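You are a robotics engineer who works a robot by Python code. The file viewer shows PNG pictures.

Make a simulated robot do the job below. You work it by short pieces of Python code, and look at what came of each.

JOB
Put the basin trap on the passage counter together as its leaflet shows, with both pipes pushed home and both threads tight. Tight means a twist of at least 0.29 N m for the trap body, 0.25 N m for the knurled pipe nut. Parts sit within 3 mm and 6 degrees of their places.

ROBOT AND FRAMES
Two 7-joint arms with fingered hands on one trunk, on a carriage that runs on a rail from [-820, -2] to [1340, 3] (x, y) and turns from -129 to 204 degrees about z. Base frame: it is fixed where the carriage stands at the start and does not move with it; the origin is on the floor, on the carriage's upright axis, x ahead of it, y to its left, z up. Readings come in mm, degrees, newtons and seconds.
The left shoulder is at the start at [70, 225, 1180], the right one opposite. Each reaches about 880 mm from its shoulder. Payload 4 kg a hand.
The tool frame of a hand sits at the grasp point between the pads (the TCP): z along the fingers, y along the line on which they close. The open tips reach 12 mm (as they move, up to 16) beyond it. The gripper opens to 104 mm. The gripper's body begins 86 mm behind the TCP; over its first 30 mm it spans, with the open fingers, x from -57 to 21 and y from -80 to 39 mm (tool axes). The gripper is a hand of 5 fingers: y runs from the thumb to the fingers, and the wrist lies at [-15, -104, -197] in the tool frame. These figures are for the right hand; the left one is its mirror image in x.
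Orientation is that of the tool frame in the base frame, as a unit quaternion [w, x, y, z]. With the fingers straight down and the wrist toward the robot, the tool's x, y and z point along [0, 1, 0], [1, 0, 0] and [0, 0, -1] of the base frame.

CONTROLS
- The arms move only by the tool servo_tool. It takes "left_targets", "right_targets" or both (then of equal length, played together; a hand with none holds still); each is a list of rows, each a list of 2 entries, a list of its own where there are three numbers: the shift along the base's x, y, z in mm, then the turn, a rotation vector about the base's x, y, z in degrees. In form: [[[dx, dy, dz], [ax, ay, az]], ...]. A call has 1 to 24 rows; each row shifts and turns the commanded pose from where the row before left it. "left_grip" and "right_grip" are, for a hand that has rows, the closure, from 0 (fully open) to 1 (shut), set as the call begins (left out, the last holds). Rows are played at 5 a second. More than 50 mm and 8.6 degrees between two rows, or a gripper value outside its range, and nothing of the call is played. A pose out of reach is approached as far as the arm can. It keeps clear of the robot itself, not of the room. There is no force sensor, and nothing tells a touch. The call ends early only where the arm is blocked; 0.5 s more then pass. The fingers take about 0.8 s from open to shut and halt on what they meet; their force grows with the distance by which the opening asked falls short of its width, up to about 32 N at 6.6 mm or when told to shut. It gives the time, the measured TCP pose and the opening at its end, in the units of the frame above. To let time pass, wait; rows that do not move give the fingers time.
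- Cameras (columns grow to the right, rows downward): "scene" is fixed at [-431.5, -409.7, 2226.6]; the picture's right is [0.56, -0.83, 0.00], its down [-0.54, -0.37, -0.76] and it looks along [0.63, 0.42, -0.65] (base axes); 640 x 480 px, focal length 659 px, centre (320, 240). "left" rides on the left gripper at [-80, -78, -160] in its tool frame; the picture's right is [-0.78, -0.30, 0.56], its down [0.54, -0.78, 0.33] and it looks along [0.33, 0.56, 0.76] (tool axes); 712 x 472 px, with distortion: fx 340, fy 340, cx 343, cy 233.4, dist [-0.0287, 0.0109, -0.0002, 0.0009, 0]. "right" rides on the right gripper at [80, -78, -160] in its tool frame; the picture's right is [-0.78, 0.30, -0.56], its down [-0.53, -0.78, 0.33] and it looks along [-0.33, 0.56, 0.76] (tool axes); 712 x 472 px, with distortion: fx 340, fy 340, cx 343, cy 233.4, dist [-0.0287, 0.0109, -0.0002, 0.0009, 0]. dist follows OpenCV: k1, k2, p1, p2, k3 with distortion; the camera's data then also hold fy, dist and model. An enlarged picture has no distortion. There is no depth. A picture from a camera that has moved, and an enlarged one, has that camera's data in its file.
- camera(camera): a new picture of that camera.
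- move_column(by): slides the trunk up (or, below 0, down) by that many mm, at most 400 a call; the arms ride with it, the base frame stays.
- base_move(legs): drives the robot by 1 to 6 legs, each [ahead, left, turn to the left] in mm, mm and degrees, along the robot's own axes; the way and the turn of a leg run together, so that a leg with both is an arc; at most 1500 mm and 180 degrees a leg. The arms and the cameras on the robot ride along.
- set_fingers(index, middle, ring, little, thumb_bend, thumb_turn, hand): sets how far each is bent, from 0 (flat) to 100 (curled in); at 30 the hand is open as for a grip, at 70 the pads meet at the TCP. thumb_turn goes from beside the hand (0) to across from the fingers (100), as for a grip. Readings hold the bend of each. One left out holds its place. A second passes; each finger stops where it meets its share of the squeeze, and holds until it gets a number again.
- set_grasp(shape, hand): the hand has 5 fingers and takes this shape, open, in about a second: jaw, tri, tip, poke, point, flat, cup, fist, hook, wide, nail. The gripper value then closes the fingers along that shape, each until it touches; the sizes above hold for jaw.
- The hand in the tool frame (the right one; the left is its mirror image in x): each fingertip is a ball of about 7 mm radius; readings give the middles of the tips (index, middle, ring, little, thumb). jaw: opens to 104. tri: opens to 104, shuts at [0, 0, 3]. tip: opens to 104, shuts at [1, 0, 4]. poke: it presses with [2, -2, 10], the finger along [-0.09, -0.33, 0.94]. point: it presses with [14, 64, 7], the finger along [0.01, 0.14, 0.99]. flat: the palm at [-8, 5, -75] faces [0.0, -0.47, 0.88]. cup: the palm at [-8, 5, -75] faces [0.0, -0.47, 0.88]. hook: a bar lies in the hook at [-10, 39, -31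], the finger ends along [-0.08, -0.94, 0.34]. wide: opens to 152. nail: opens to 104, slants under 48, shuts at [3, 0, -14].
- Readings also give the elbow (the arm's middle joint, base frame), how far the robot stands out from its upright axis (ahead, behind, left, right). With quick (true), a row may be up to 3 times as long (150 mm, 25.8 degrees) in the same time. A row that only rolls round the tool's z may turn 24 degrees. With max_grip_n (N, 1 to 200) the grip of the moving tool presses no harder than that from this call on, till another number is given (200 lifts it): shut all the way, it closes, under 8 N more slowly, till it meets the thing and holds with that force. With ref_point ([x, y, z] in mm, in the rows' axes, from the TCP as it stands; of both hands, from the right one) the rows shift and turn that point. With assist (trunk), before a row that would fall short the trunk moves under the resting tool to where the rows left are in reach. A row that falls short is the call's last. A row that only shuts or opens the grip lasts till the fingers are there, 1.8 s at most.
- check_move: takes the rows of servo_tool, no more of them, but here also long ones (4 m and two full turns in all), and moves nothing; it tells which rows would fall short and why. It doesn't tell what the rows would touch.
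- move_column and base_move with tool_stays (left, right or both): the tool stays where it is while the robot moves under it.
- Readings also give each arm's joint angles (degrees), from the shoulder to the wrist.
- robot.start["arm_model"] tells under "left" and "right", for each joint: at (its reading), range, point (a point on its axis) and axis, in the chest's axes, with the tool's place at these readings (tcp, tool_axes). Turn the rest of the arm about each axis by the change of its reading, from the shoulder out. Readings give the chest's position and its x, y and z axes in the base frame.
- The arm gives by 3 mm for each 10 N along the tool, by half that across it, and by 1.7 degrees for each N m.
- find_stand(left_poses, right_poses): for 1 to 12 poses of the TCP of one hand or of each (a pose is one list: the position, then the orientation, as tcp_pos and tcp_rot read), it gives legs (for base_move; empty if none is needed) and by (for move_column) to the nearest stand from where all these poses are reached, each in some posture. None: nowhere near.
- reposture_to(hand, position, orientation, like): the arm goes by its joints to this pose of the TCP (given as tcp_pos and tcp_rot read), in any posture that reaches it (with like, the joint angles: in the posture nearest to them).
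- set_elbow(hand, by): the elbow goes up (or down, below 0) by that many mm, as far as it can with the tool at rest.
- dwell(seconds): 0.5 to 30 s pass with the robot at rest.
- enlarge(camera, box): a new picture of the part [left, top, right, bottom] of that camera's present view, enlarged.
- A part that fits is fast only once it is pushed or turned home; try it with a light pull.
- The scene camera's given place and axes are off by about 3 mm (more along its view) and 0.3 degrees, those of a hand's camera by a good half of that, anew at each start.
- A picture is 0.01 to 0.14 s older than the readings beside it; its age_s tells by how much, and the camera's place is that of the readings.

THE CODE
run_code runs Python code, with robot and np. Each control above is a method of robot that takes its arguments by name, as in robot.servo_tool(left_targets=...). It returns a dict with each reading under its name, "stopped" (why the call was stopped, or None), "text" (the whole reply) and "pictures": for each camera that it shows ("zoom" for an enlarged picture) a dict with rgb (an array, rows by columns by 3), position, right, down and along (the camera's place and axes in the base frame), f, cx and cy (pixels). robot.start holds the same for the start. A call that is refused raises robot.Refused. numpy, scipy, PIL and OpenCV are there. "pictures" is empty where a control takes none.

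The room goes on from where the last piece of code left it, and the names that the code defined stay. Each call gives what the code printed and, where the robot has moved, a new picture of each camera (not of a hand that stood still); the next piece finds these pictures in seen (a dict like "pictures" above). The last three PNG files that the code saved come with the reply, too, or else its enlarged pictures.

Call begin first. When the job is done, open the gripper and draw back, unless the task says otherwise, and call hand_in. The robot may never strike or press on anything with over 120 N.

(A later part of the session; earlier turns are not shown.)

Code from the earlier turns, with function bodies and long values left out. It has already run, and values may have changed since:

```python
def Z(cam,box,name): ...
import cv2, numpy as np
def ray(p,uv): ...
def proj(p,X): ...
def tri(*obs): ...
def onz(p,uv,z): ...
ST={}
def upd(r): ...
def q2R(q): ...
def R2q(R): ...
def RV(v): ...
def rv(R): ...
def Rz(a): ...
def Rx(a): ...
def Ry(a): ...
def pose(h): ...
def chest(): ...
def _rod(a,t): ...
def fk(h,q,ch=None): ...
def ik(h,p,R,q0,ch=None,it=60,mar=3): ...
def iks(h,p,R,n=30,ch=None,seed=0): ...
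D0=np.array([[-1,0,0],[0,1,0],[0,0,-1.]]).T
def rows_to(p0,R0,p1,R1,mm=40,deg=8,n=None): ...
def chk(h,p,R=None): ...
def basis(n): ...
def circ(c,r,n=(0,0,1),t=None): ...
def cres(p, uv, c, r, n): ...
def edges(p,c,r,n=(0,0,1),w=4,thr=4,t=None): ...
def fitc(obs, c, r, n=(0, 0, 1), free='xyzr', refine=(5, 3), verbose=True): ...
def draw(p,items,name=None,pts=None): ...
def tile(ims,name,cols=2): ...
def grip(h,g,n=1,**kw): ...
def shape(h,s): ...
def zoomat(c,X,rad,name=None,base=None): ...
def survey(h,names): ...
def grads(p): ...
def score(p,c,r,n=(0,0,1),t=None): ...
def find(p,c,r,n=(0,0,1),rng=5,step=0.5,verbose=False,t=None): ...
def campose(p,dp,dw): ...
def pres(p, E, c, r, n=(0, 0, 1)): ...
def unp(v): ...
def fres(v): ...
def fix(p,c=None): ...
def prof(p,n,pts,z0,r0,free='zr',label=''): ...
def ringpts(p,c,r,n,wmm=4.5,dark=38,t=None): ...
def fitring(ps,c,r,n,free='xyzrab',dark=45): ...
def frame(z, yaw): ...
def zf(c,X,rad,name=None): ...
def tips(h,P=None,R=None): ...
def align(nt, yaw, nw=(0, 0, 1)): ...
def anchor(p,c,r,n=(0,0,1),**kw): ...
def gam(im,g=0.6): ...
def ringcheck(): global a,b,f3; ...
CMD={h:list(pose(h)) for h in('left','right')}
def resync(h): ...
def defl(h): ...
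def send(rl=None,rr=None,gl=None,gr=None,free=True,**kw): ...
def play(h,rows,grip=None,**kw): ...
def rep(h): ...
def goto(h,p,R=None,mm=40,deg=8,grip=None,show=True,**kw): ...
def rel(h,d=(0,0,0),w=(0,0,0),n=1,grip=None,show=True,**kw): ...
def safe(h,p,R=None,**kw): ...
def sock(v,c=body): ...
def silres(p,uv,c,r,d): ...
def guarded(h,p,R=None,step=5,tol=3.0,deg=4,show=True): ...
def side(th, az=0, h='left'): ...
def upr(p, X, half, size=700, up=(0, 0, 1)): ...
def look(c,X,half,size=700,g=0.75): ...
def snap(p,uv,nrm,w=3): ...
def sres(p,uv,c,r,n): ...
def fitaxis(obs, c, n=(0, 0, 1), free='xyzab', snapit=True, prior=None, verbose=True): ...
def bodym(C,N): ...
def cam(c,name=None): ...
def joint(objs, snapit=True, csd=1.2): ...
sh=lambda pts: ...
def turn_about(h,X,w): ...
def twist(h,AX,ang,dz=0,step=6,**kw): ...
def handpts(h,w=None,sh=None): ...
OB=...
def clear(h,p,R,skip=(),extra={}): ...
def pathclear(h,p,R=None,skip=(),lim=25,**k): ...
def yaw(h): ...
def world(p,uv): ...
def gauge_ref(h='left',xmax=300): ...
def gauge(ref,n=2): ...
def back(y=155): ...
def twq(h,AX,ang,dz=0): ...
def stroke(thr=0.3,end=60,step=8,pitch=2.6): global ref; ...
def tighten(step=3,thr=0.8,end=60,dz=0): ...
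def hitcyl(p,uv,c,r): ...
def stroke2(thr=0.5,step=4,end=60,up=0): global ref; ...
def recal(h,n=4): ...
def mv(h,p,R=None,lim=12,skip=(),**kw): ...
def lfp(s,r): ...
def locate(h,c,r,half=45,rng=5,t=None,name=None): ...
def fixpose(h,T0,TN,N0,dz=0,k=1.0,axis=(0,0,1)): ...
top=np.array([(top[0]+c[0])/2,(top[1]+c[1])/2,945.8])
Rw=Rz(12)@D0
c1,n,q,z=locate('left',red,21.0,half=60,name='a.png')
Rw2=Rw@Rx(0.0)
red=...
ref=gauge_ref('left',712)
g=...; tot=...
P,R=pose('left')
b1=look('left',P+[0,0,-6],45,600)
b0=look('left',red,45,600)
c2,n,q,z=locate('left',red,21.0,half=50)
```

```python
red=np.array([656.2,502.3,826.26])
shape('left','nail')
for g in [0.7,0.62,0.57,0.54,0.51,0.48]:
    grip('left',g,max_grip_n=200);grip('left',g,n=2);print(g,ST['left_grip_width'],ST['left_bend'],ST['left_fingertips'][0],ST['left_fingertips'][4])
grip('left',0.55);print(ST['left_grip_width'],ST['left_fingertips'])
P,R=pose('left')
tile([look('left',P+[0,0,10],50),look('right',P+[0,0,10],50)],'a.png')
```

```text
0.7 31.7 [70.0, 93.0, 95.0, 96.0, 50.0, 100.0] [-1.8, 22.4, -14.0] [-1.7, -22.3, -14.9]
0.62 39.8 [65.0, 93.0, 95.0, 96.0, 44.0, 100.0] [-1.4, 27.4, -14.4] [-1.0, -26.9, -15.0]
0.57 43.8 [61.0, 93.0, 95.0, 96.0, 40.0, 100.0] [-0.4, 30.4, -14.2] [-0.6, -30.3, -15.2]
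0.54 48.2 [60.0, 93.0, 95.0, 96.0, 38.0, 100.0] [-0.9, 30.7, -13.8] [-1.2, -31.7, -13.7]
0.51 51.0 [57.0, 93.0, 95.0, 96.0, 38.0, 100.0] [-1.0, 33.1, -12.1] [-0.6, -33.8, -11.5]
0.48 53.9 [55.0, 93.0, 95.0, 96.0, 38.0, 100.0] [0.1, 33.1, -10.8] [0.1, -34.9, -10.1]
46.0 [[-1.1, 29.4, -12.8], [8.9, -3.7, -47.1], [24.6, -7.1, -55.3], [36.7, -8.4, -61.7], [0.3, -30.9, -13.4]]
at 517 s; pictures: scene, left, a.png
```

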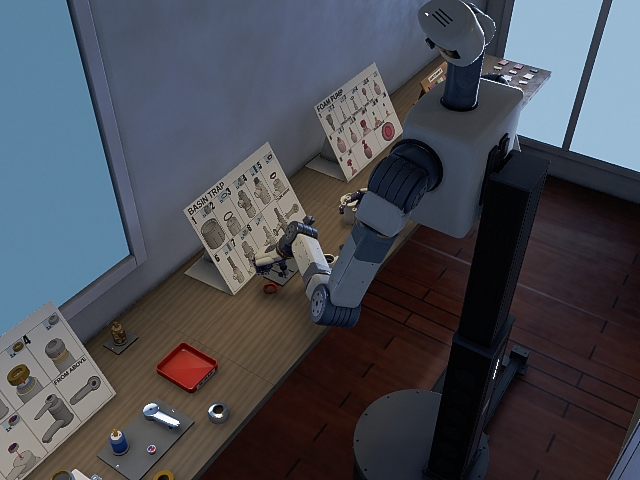

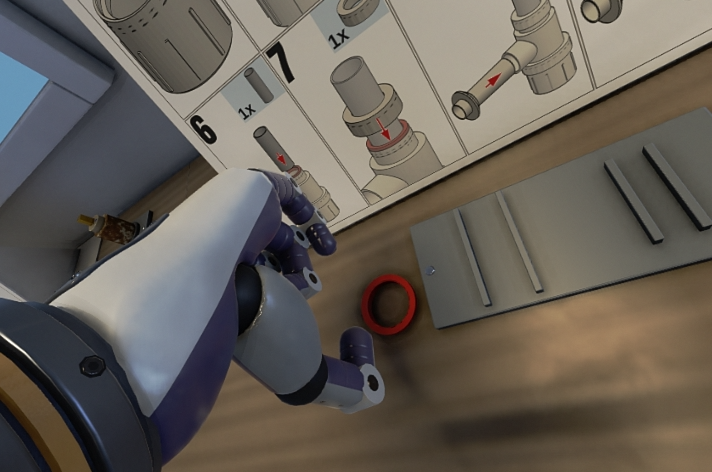

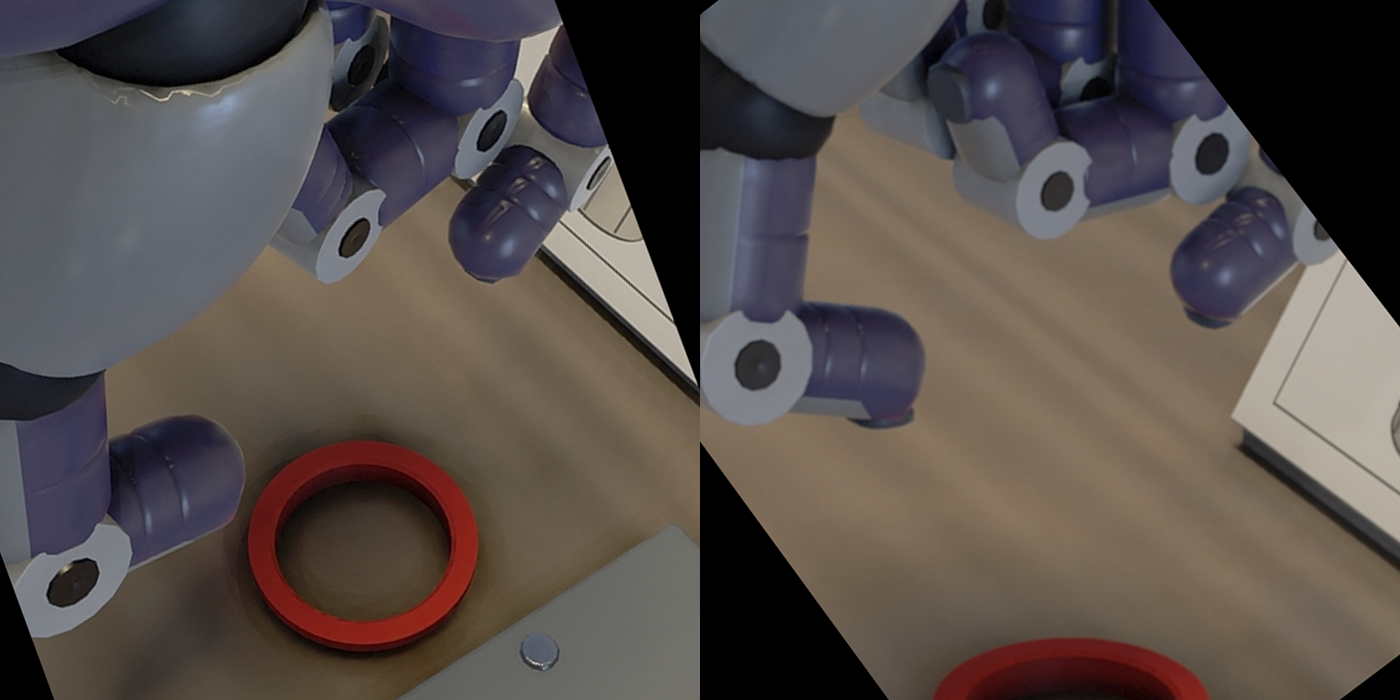

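```python
grip('left',0.53);print(ST['left_grip_width'],ST['left_fingertips'])
T=np.array(ST['left_fingertips']);mid=np.array([-0.7,-0.3,0])
guarded('left',np.r_[(red-Rw@mid)[:2],835],Rw,step=10)
c2,n,q,z=locate('left',red,21.0,half=50)
P,R=pose('left');print('washer in tool',R.T@(c2-P))
b0=look('left',red+[0,0,5],45,600)
red=(red+c2)/2
guarded('left',np.r_[(red-Rw@mid)[:2],820],Rw,step=4)
ref=gauge_ref('left',712);tot=0
for k in range(8):
    rel('left',[0,0,-1],free=False,show=False);g=gauge(ref,1);tot-=1;print(tot,g[0],g[1])
    if g[0][2]-tot>0.7: break
rep('left');print(ST['left_fingertips'])
tile([b0,look('left',red,45,600)],'a.png')
```

```text
48.3 [[-0.8, 31.3, -14.4], [8.9, -3.7, -47.1], [24.6, -7.1, -55.3], [36.7, -8.4, -61.7], [0.3, -30.9, -13.4]]
left cmd [655.45 502.45 835.  ] dev [ 1.15 -0.15 -1.4 ] [-0.01  0.11 -0.18] w 47.8 q [ 13  17 -46  80 -13 -57  66]
found [655.15 502.43 826.26] 109 0.23
washer in tool [1.38 0.42 7.34]
left cmd [654.93 502.51 820.  ] dev [ 0.87 -0.41 -1.4 ] [-0.01  0.11 -0.07] w 47.8 q [ 13  16 -46  76 -14 -54  67]
-1 [-0.12 -0.14 -0.65] [-0.02 -0.01 -0.  ]
-2 [ 0.04 -0.06 -1.57] [-0.   -0.04 -0.01]
-3 [ 0.16 -0.09 -2.62] [ 0.   -0.05 -0.02]
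-4 [ 0.34  0.   -3.59] [ 0.02 -0.06 -0.02]
-5 [ 0.26  0.   -4.3 ] [ 0.01 -0.04 -0.02]
-6 [ 0.47  0.21 -4.47] [ 0.05 -0.05 -0.02]
left cmd [654.93 502.51 814.  ] dev [ 1.07 -0.51 -0.4 ] [ 0.11  0.01 -0.18] w 48.3 q [ 13  16 -46  75 -14 -54  67]
[[-0.8, 31.3, -14.4], [8.9, -3.7, -47.1], [24.6, -7.1, -55.3], [36.7, -8.4, -61.7], [0.0, -32.7, -14.8]]
at 526 s; pictures: scene, left, a.png
```

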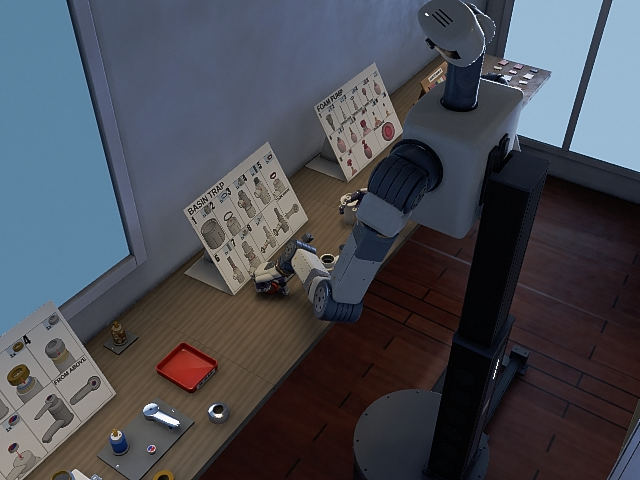

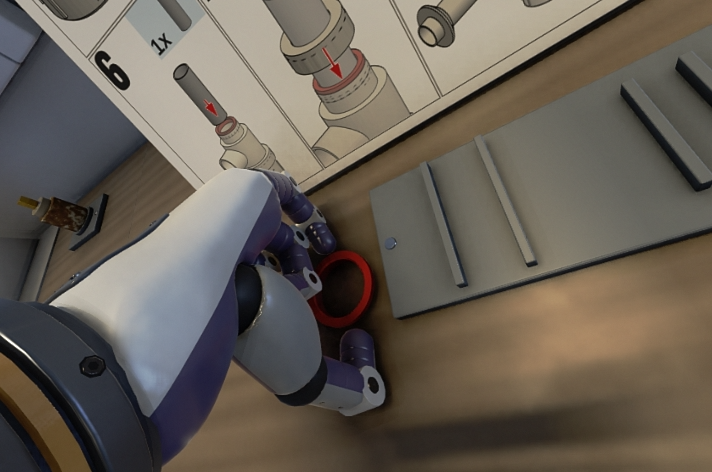

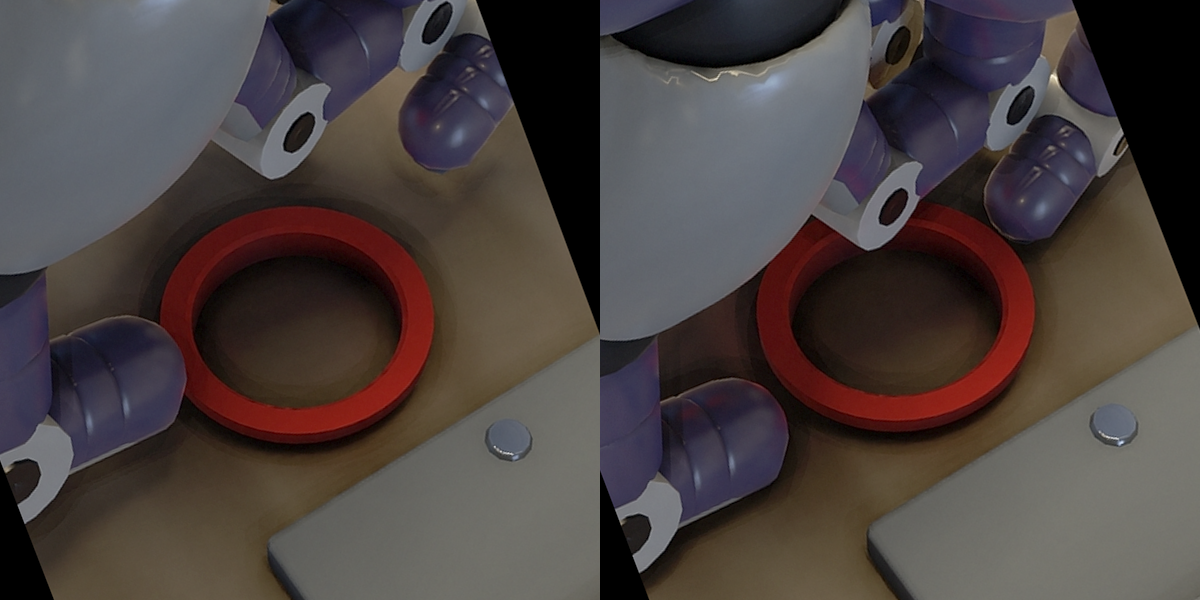

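```python
rel('left',[0,0,0.7],free=False,show=False)
grip('left',1,max_grip_n=5);print(ST['left_grip_width'],ST['left_fingertips'])
ims=[look('left',red,45,600)]
rel('left',[0,0,8],n=1,free=False);P,R=pose('left');print(ST['left_fingertips'])
ims.append(look('left',P+[0,0,11],45,600))
upd(robot.dwell(seconds=3));print(ST['left_grip_width'],ST['left_fingertips'])
ims+=[look('left',P+[0,0,11],45,600),look('right',P+[0,0,11],45,600)]
tile(ims,'a.png')
```

```text
39.4 [[-0.8, 26.3, -14.2], [8.9, -3.7, -47.1], [24.6, -7.1, -55.3], [36.7, -8.4, -61.7], [-1.5, -27.9, -15.5]]
left cmd [654.93 502.51 822.7 ] dev [-0.03 -1.41 -1.8 ] [-0.01  0.11 -0.18] w 35.2 q [ 12  16 -46  77 -14 -55  66]
[[-1.8, 23.8, -13.7], [8.8, -3.5, -54.8], [25.1, -7.7, -61.7], [36.4, -7.2, -67.9], [-1.9, -27.7, -13.8]]
35.1 [[-1.8, 23.8, -13.7], [8.9, -2.6, -56.7], [25.4, -4.7, -64.0], [35.5, -6.5, -68.9], [-1.6, -26.7, -13.9]]
at 531 s; pictures: scene, left, a.png
```

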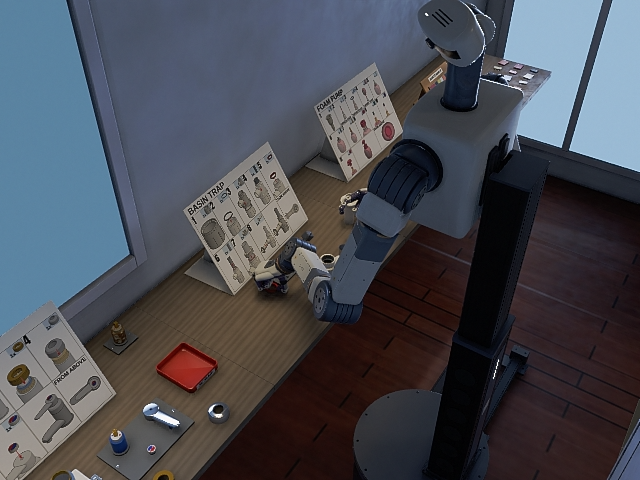

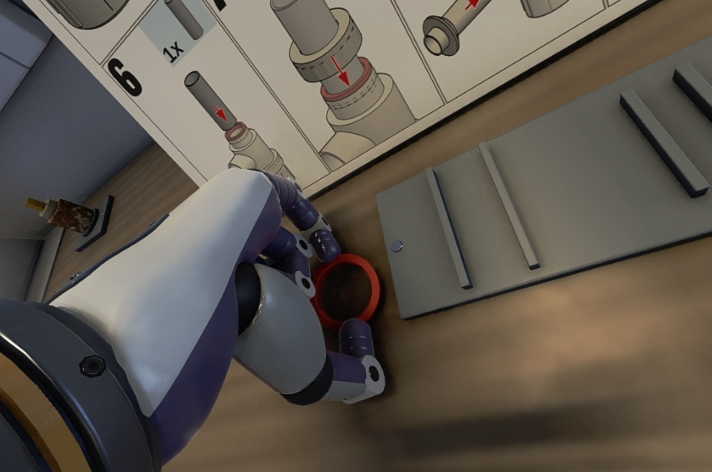

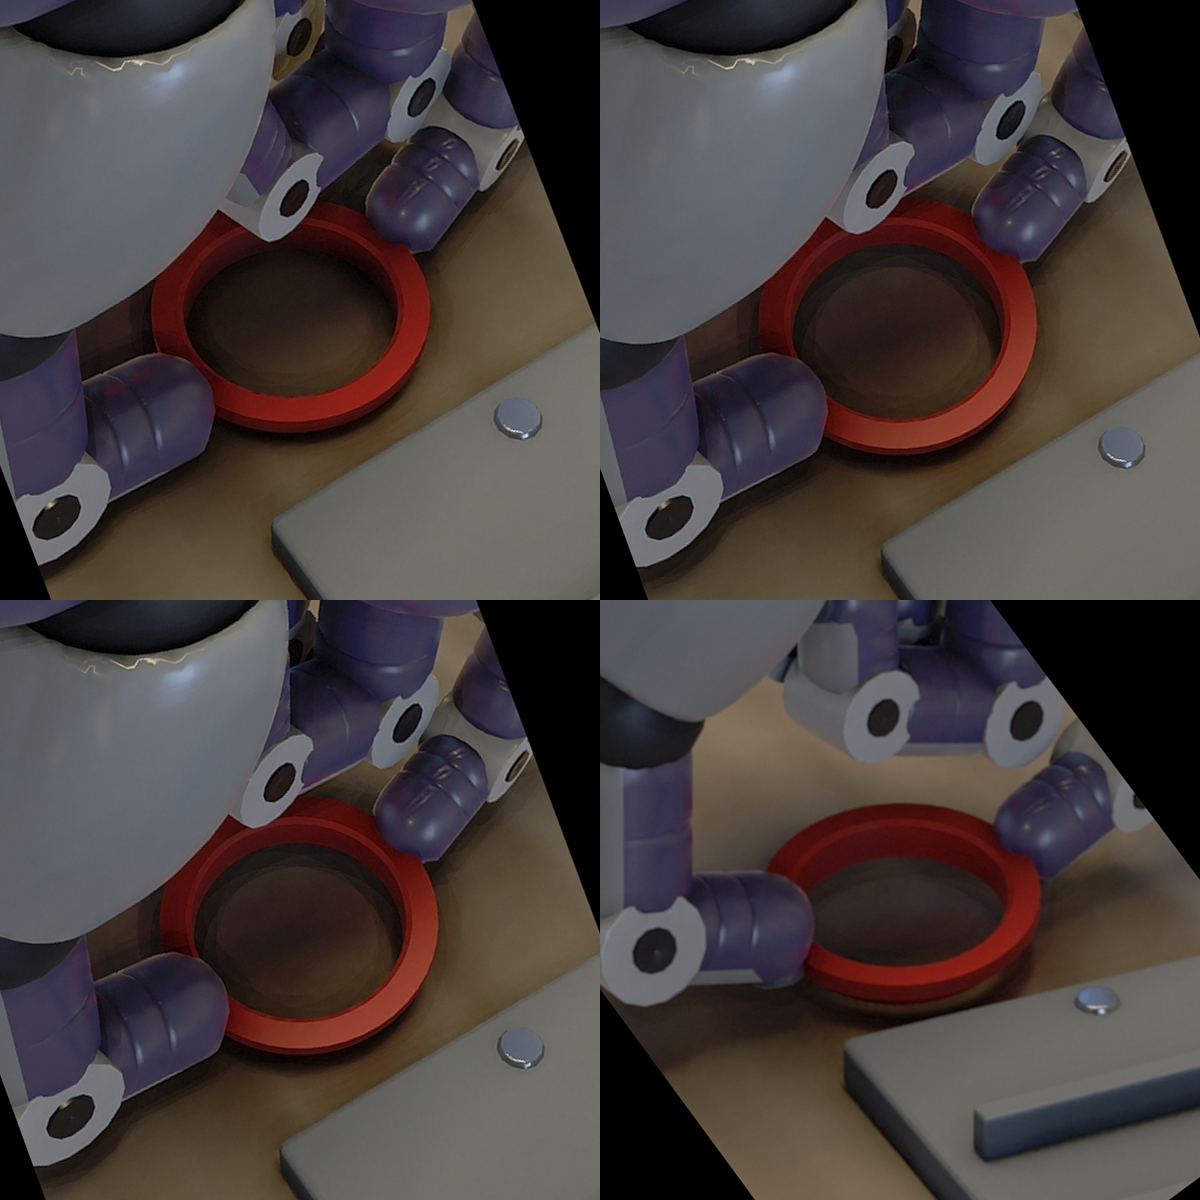

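```python
def redfit(ps,c,n,free='xyzab'):
    for w in (8,5,3):
        obs=[]
        for p in ps:
            rgb=p['rgb'].astype(float);m=(rgb[...,0]-np.maximum(rgb[...,1],rgb[...,2]))/(rgb[...,0]+10)
            obs.append(p)
    return None
rel('left',[0,0,24],n=3);P,R=pose('left')
a=look('left',P+[0,0,11],35);b=look('right',P+[0,0,11],35)
tile([a,b],'a.png');print(ST['left_grip_width'],ST['left_fingertips'])
```

```text
left cmd [655.   502.44 846.54] dev [ 0.5  -0.54 -1.14] [-0.19 -0.12  0.15] w 35.1 q [ 13  18 -46  82 -11 -59  65]
35.1 [[-1.8, 23.8, -13.7], [8.9, -2.6, -56.7], [25.4, -4.7, -64.0], [35.5, -6.5, -68.9], [-1.6, -26.7, -13.9]]
at 532 s; pictures: scene, left, a.png
```

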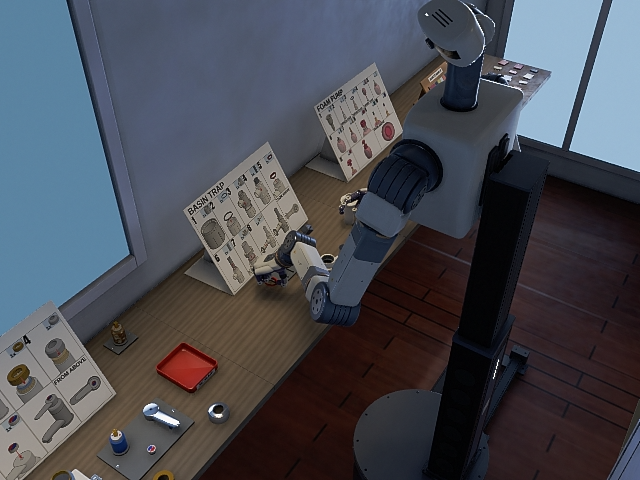

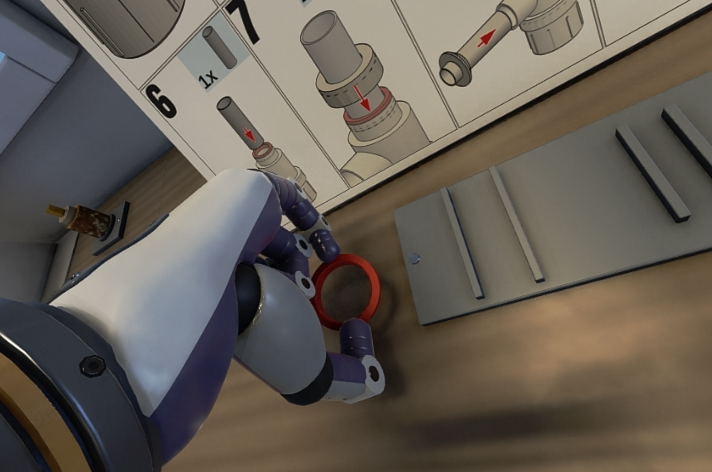

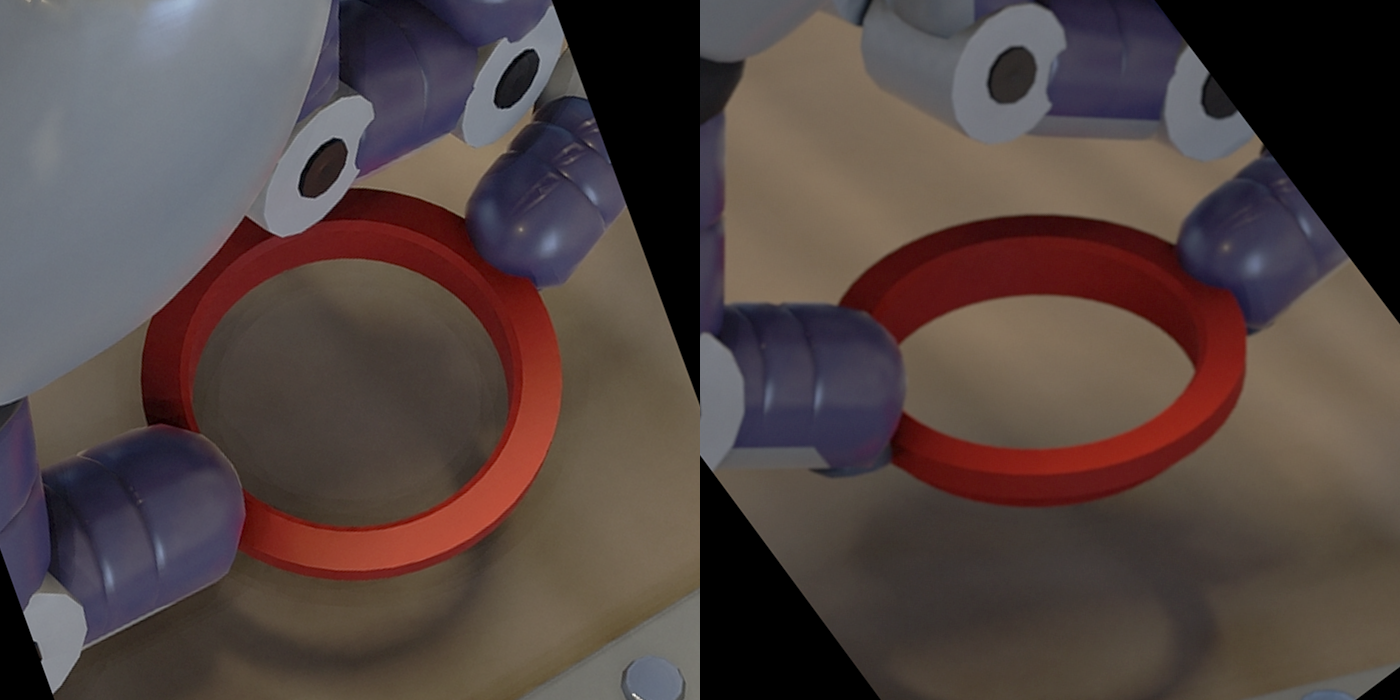

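```python
wa=dict(c=P+[0,0,10],n=(0.2,0,1),sd=(5,5,20),obs=[(a,'c',0,21,[(141,380),(175,283),(380,189),(440,208),(550,325),(562,385),(520,490),(440,555),(350,572),(270,558)]),(b,'c',0,21,sh([(850,290),(930,232),(1040,214),(1140,232),(1246,335),(1200,420),(1120,462),(1030,473),(930,458)]))])
(W0,WN),=joint([wa]);WT=R.T@(W0-P);WNt=R.T@WN;print(WT,WNt,np.degrees(np.arccos(WN[2])))
rel('left',[0,-10,60],n=5)
Rp=align(WNt,-25)
mv('left',[670,460,975],Rz(0)@D0,mm=15,deg=4,skip=('red',))
OB.pop('red')
mv('left',top+[0,0,40]-Rp@WT,Rp,mm=15,deg=4,lim=10)
P,R=pose('left');X=top+[0,0,20]
a=look('left',X,50);b=look('right',X,50)
tile([a,b],'a.png');print(ST['left_grip_width'],ST['left_fingertips'])
```

```text
obj 0 [656.12 500.84 856.26] tilt [ 9.73 -6.  ] [1.0, 0.6]
shifts [-0.7 -0.4  1.3  0.6  0.5 -1.5]
[ -0.4   -1.22 -10.86] [-0.15 -0.14 -0.98] 11.5105114816034
left cmd [655.1  492.38 906.52] dev [ 0.7  -0.38 -0.12] [-0.17 -0.11  0.02] w 35.1 q [ 12  21 -44  96  -8 -69  61]
clear left {}
left cmd [669.92 460.16 974.89] dev [-0.52  1.14 -0.79] [-0.  -0.1  0. ] w 35.1 q [ 12  28 -46 112  -1 -75  52]
clear left {}
left cmd [750.24 358.92 974.78] dev [ 0.76  0.58 -1.08] [-0.08 -0.2  -0.06] w 35.1 q [ 11  29 -54 119  16 -72  38]
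35.1 [[-1.8, 23.8, -13.7], [8.9, -2.6, -56.7], [25.4, -4.7, -64.0], [35.5, -6.5, -68.9], [-1.6, -26.7, -13.9]]
at 537 s; pictures: scene, left, a.png
```

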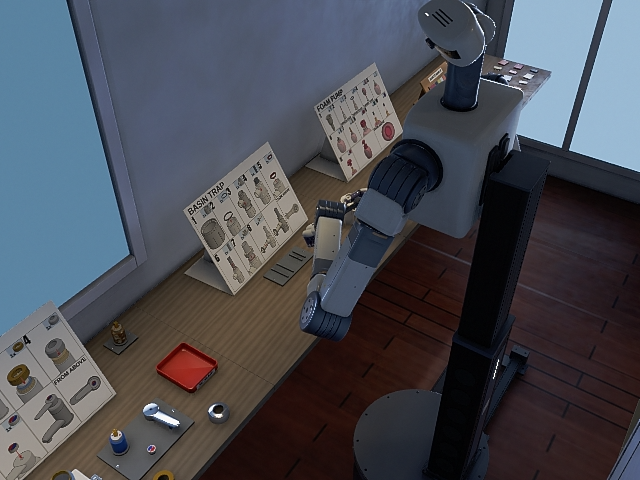

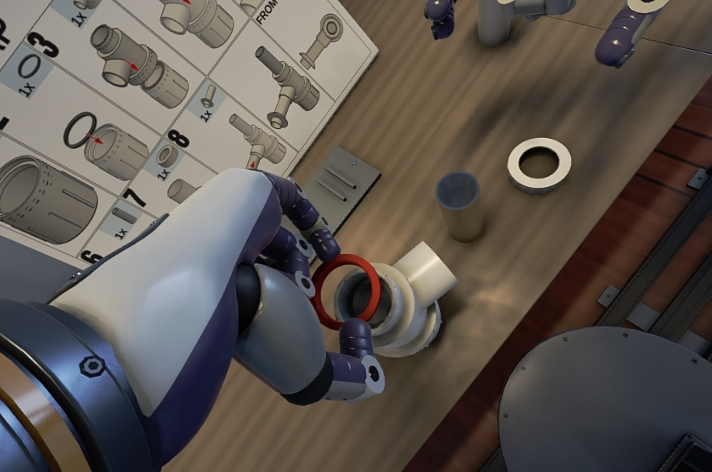

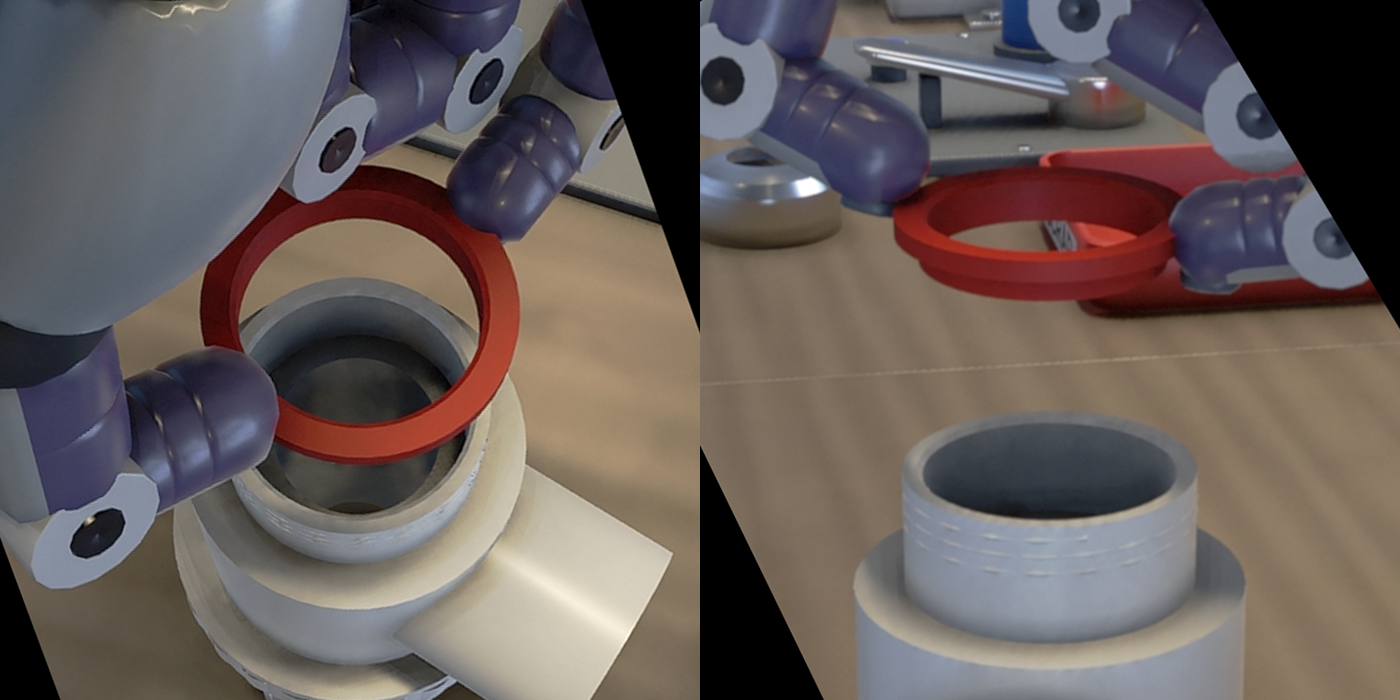

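```python
wa=dict(c=top+[0,0,40],n=(0,0,1),sd=(5,5,5),obs=[(a,'c',0,21,[(201,310),(230,230),(380,166),(430,180),(510,260),(520,310),(490,390),(430,440),(360,457),(290,445)]),(b,'c',0,21,sh([(895,212),(950,178),(1040,167),(1130,176),(1150,240),(1100,251),(1030,253),(940,241)]))])
ne=dict(c=top,n=(0,0,1),sd=(3,0.5,0.1),obs=[(a,'c',0,21.45,[(255,480),(300,518),(360,530),(430,510),(480,455),(300,290),(360,277),(420,290)]),(a,'c',-17.3,28.8,[(210,520),(270,585),(360,608),(460,578),(524,470)]),(b,'c',0,21.45,sh([(902,468),(950,511),(1050,526),(1150,511),(1197,468),(1140,423),(1050,411),(960,423)])),(b,'s',-8,21.45,sh([(902,510),(904,570),(1197,510),(1195,570)])),(b,'s',-30,28.8,sh([(855,620),(857,690),(1245,620),(1243,690)]))])
(W0,WN),(N0,_)=joint([wa,ne]);print(W0-N0)
p,R=fixpose('left',W0,WN,N0,dz=-(W0-N0)[2]+11)
goto('left',p,R,mm=6)
X=top+[0,0,5]
a=look('left',X,35);b=look('right',X,35)
tile([a,b],'a.png')
```

```text
obj 0 [750.47 358.92 985.25] tilt [-0.85  0.29] [0.9, 0.6]
obj 1 [749.8  360.18 945.8 ] tilt [-0.05  0.03] [2.1, 2.4, 0.6, 0.6, 0.4]
shifts [-0.1 -0.6  2.5 -0.1  0.6 -2.3]
[ 0.67 -1.26 39.44]
left cmd [749.41 360.14 946.28] dev [-0.01 -0.64 -0.48] [ 0.07 -0.07  0.  ] w 35.1 q [ 10  29 -55 114  14 -68  38]
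at 539 s; pictures: scene, left, a.png
```

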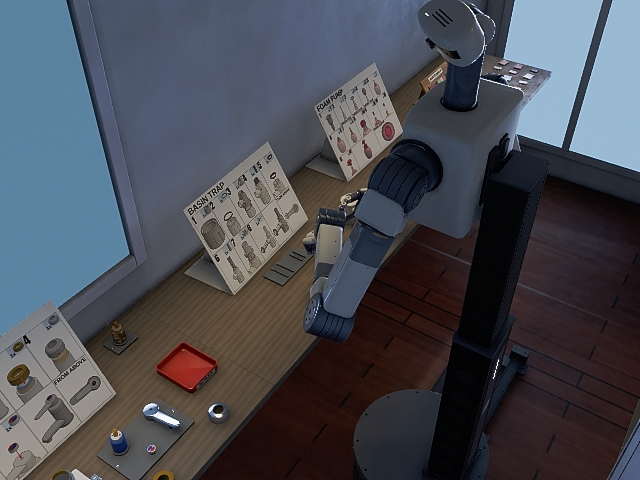

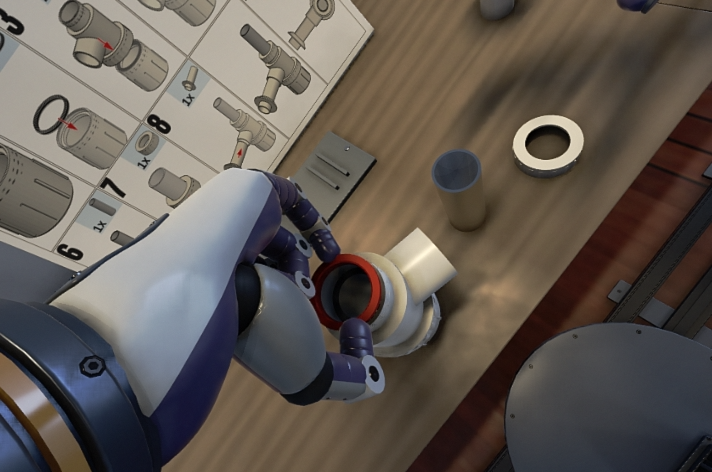

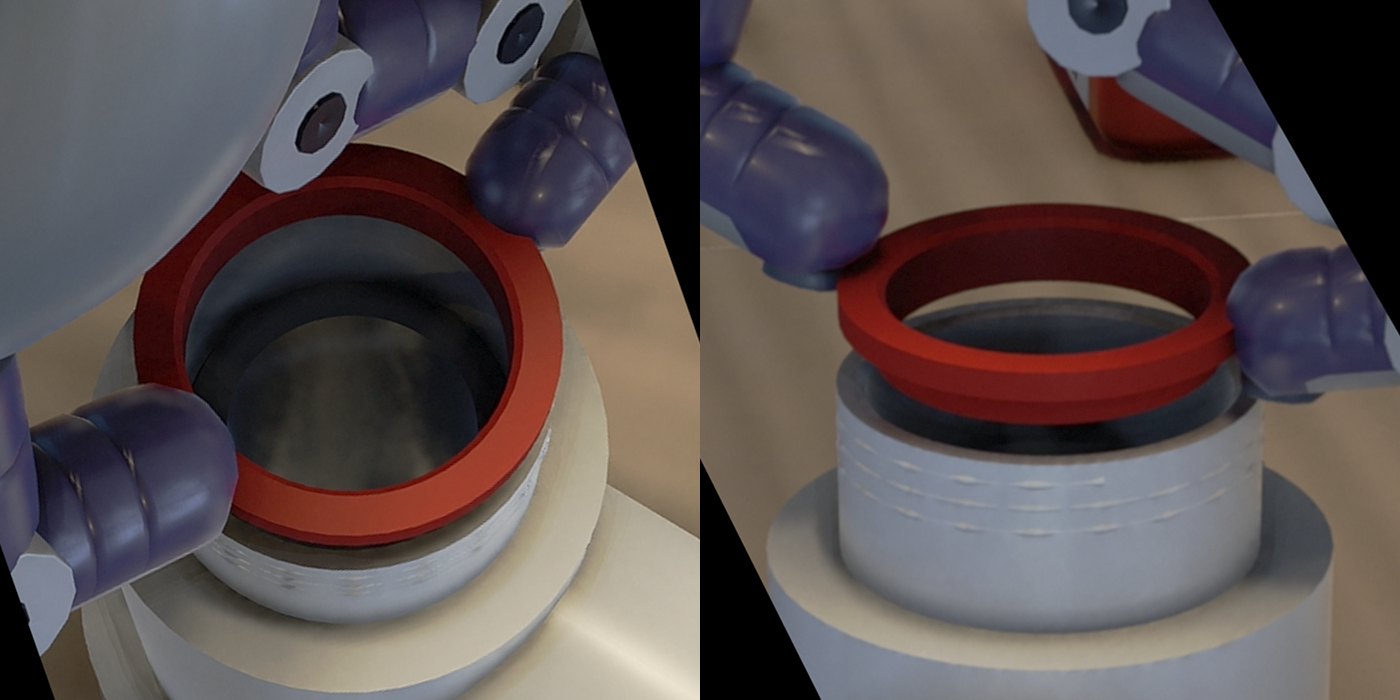

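```python
rel('left',[0,0.3,-3],n=2,free=False)
ims=[]
for k in range(5):
    rel('left',[0,0,-1],free=False)
ims+=[look('left',X,35,600),look('right',X,35,600)]
grip('left',0.58);grip('left',0.5)
ims+=[look('left',X,35,600),look('right',X,35,600)]
tile(ims,'a.png')
```

```text
left cmd [749.41 360.44 943.28] dev [-0.21 -0.94  0.62] [ 0.07 -0.07  0.  ] w 35.1 q [ 10  29 -55 114  14 -67  38]
left cmd [749.41 360.44 942.28] dev [-0.01 -1.34 -0.08] [ 0.07 -0.07  0.  ] w 35.1 q [ 10  29 -55 114  13 -67  38]
left cmd [749.41 360.44 941.28] dev [-0.01 -1.14  0.62] [ 0.07 -0.07  0.  ] w 35.2 q [ 10  29 -55 114  13 -67  38]
left cmd [749.41 360.44 940.28] dev [-0.41 -1.64  1.32] [ 0.29 -0.12  0.01] w 35.4 q [ 10  28 -55 113  13 -67  38]
left cmd [749.41 360.44 939.28] dev [-0.41 -1.34  2.02] [ 0.29 -0.12  0.01] w 35.4 q [ 10  28 -55 113  13 -67  38]
left cmd [749.41 360.44 938.28] dev [ 0.79 -0.04  1.92] [ 0.38 -0.25  0.14] w 35.4 q [ 10  28 -55 113  13 -66  38]
at 544 s; pictures: scene, left, a.png
```

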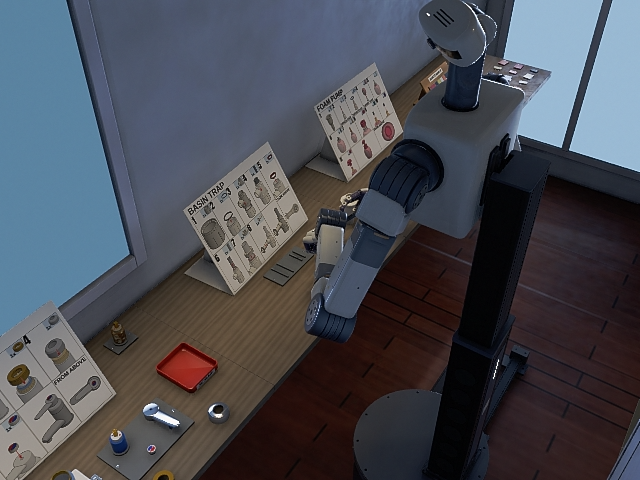

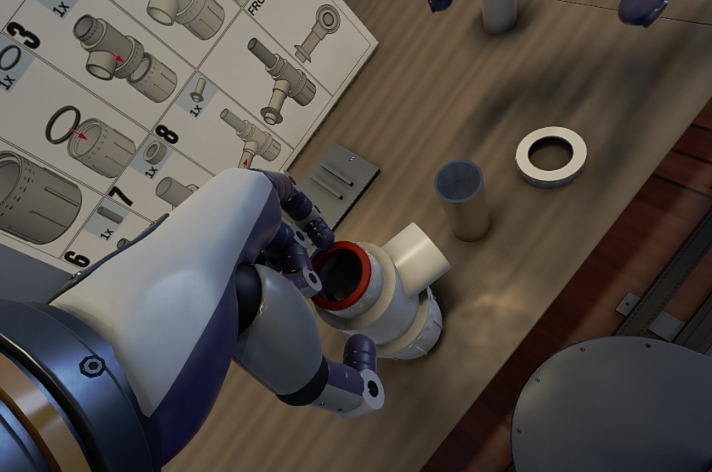

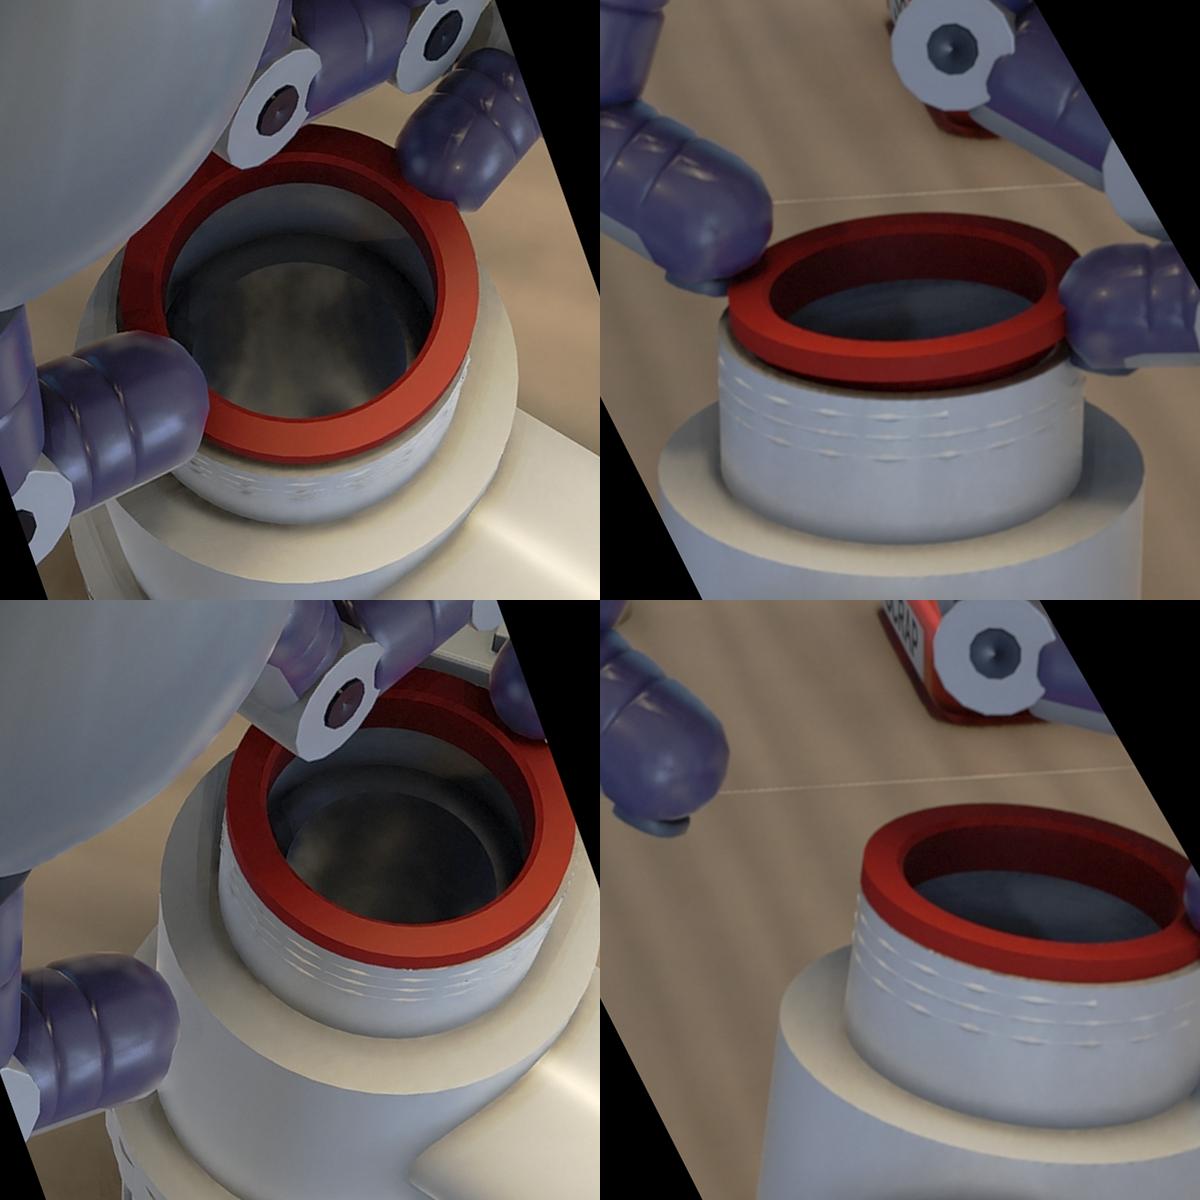

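```python
a,b=ims[2],ims[3]
wa=dict(c=top+[5,15,6],n=(0.04,0.12,1),sd=(8,4,5),obs=[(a,'c',0,21,[(228,195),(250,285),(330,345),(410,356),(500,330),(560,260)]),(b,'c',0,21,[(264,250),(300,215),(390,203),(500,222),(300,305),(400,345),(500,355)])])
(W0,WN),=joint([wa],snapit=False);d=W0-top;print(d)
n=8
for k in range(n):
    rel('left',[-d[0]/n,-d[1]/n,0.15],free=False,show=(k%2==1))
    if k==3: m=look('right',X,45,600)
tile([m,look('right',X,45,600),look('left',X,45,600)],'a.png')
```

```text
obj 0 [754.05 375.83 952.02] tilt [2.37 7.19] [2.5, 1.1]
shifts [-0.9 -0.2  2.2  0.9  0.2 -2.3]
[ 4.86 16.17  6.22]
left cmd [748.19 356.4  938.58] dev [3.21 1.9  7.82] [ 1.34 -0.71 -0.01] w 52.0 q [ 10  29 -55 115  12 -66  38]
left cmd [746.98 352.36 938.88] dev [2.22 1.74 7.32] [ 1.45 -0.73 -0.01] w 52.0 q [  9  29 -55 115  12 -66  38]
left cmd [745.76 348.32 939.18] dev [1.34 0.88 6.82] [ 1.45 -0.73 -0.01] w 52.5 q [  8  30 -55 116  12 -66  39]
left cmd [744.54 344.27 939.48] dev [1.96 3.63 7.42] [ 1.48 -0.61  0.12] w 52.5 q [  8  30 -55 116  11 -66  39]
at 549 s; pictures: scene, left, a.png
```

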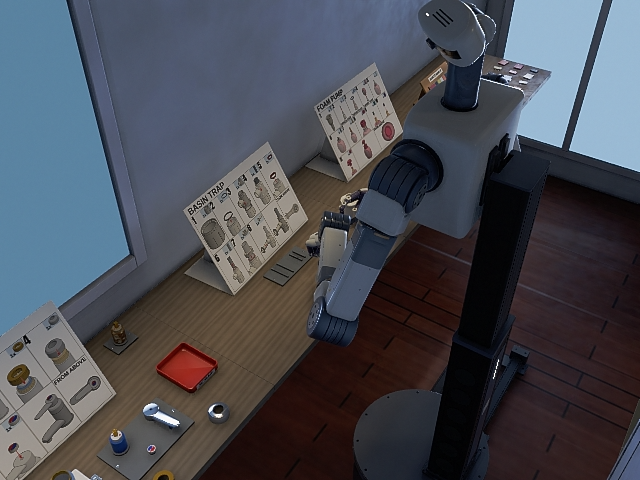

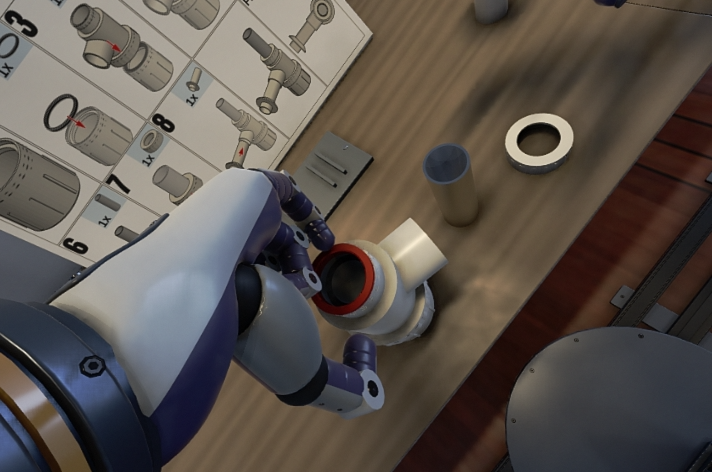

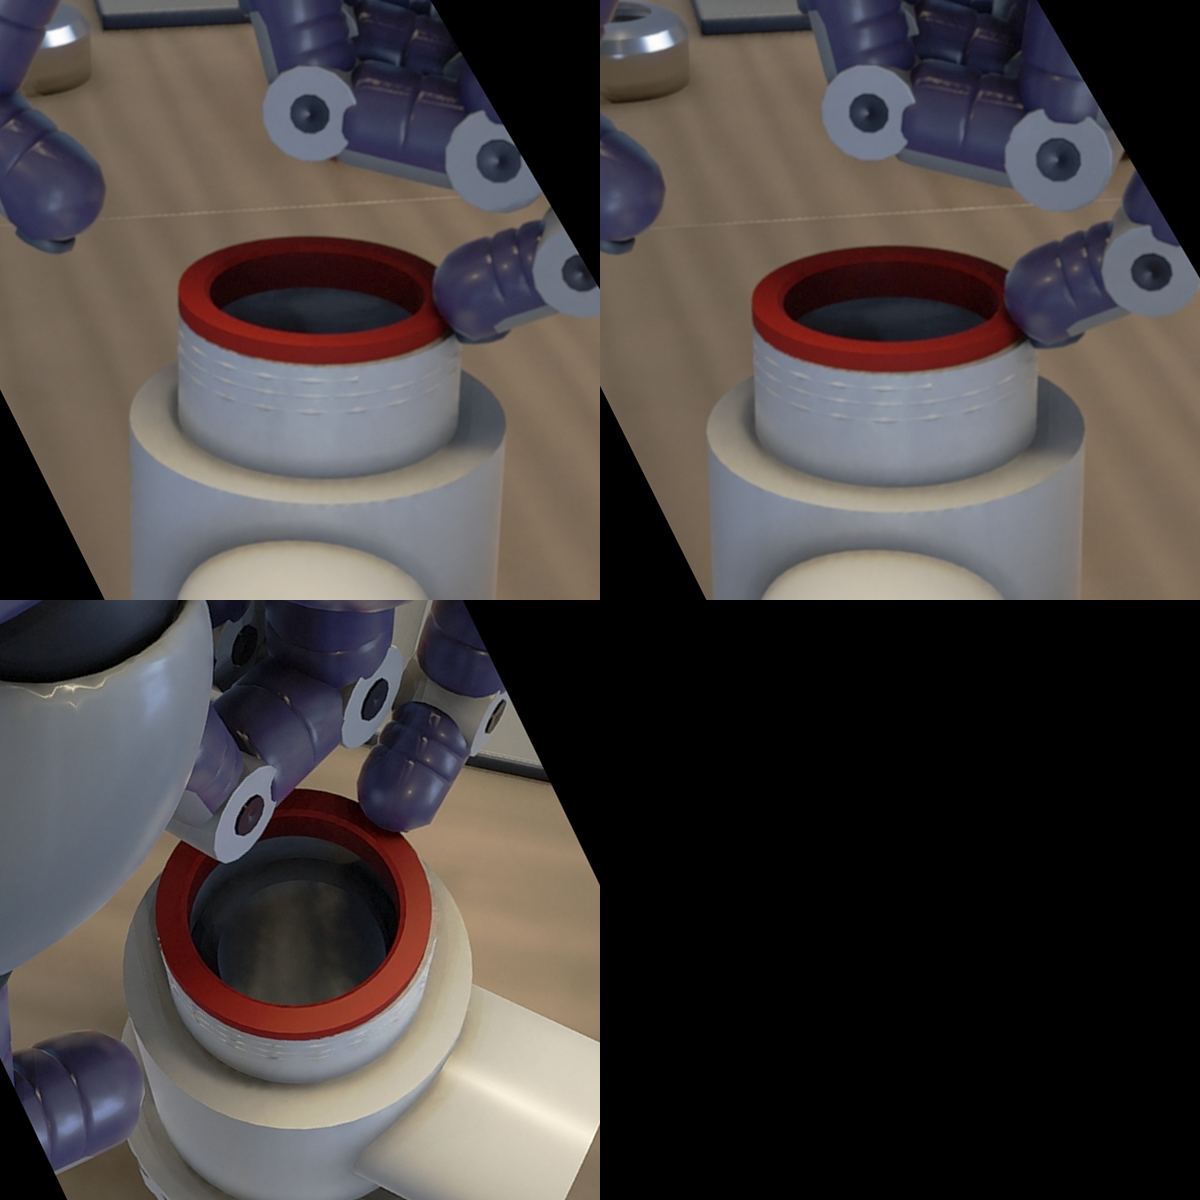

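```python
rel('left',[1.8,2.4,6],n=3,free=False)
rel('left',[0.3,1,5],n=3,free=False)
rel('left',[0,0,40],n=4)
X=top+[0,0,0]
a=look('left',X,45);b=look('right',X+[0,0,-15],60)
tile([a,b],'a.png')
```

```text
left cmd [746.34 346.67 945.48] dev [1.26 1.03 2.32] [ 0.6  -0.31  0.04] w 53.1 q [  8  30 -55 116  12 -68  39]
left cmd [746.64 347.67 950.48] dev [ 1.26 -1.57 -1.38] [ 0.07 -0.07  0.  ] w 52.6 q [  9  30 -55 117  13 -69  38]
left cmd [746.63 347.57 990.51] dev [-0.13 -0.77  0.19] [-0.04 -0.03  0.1 ] w 52.4 q [ 11  30 -54 123  15 -75  40]
at 552 s; pictures: scene, left, a.png
```

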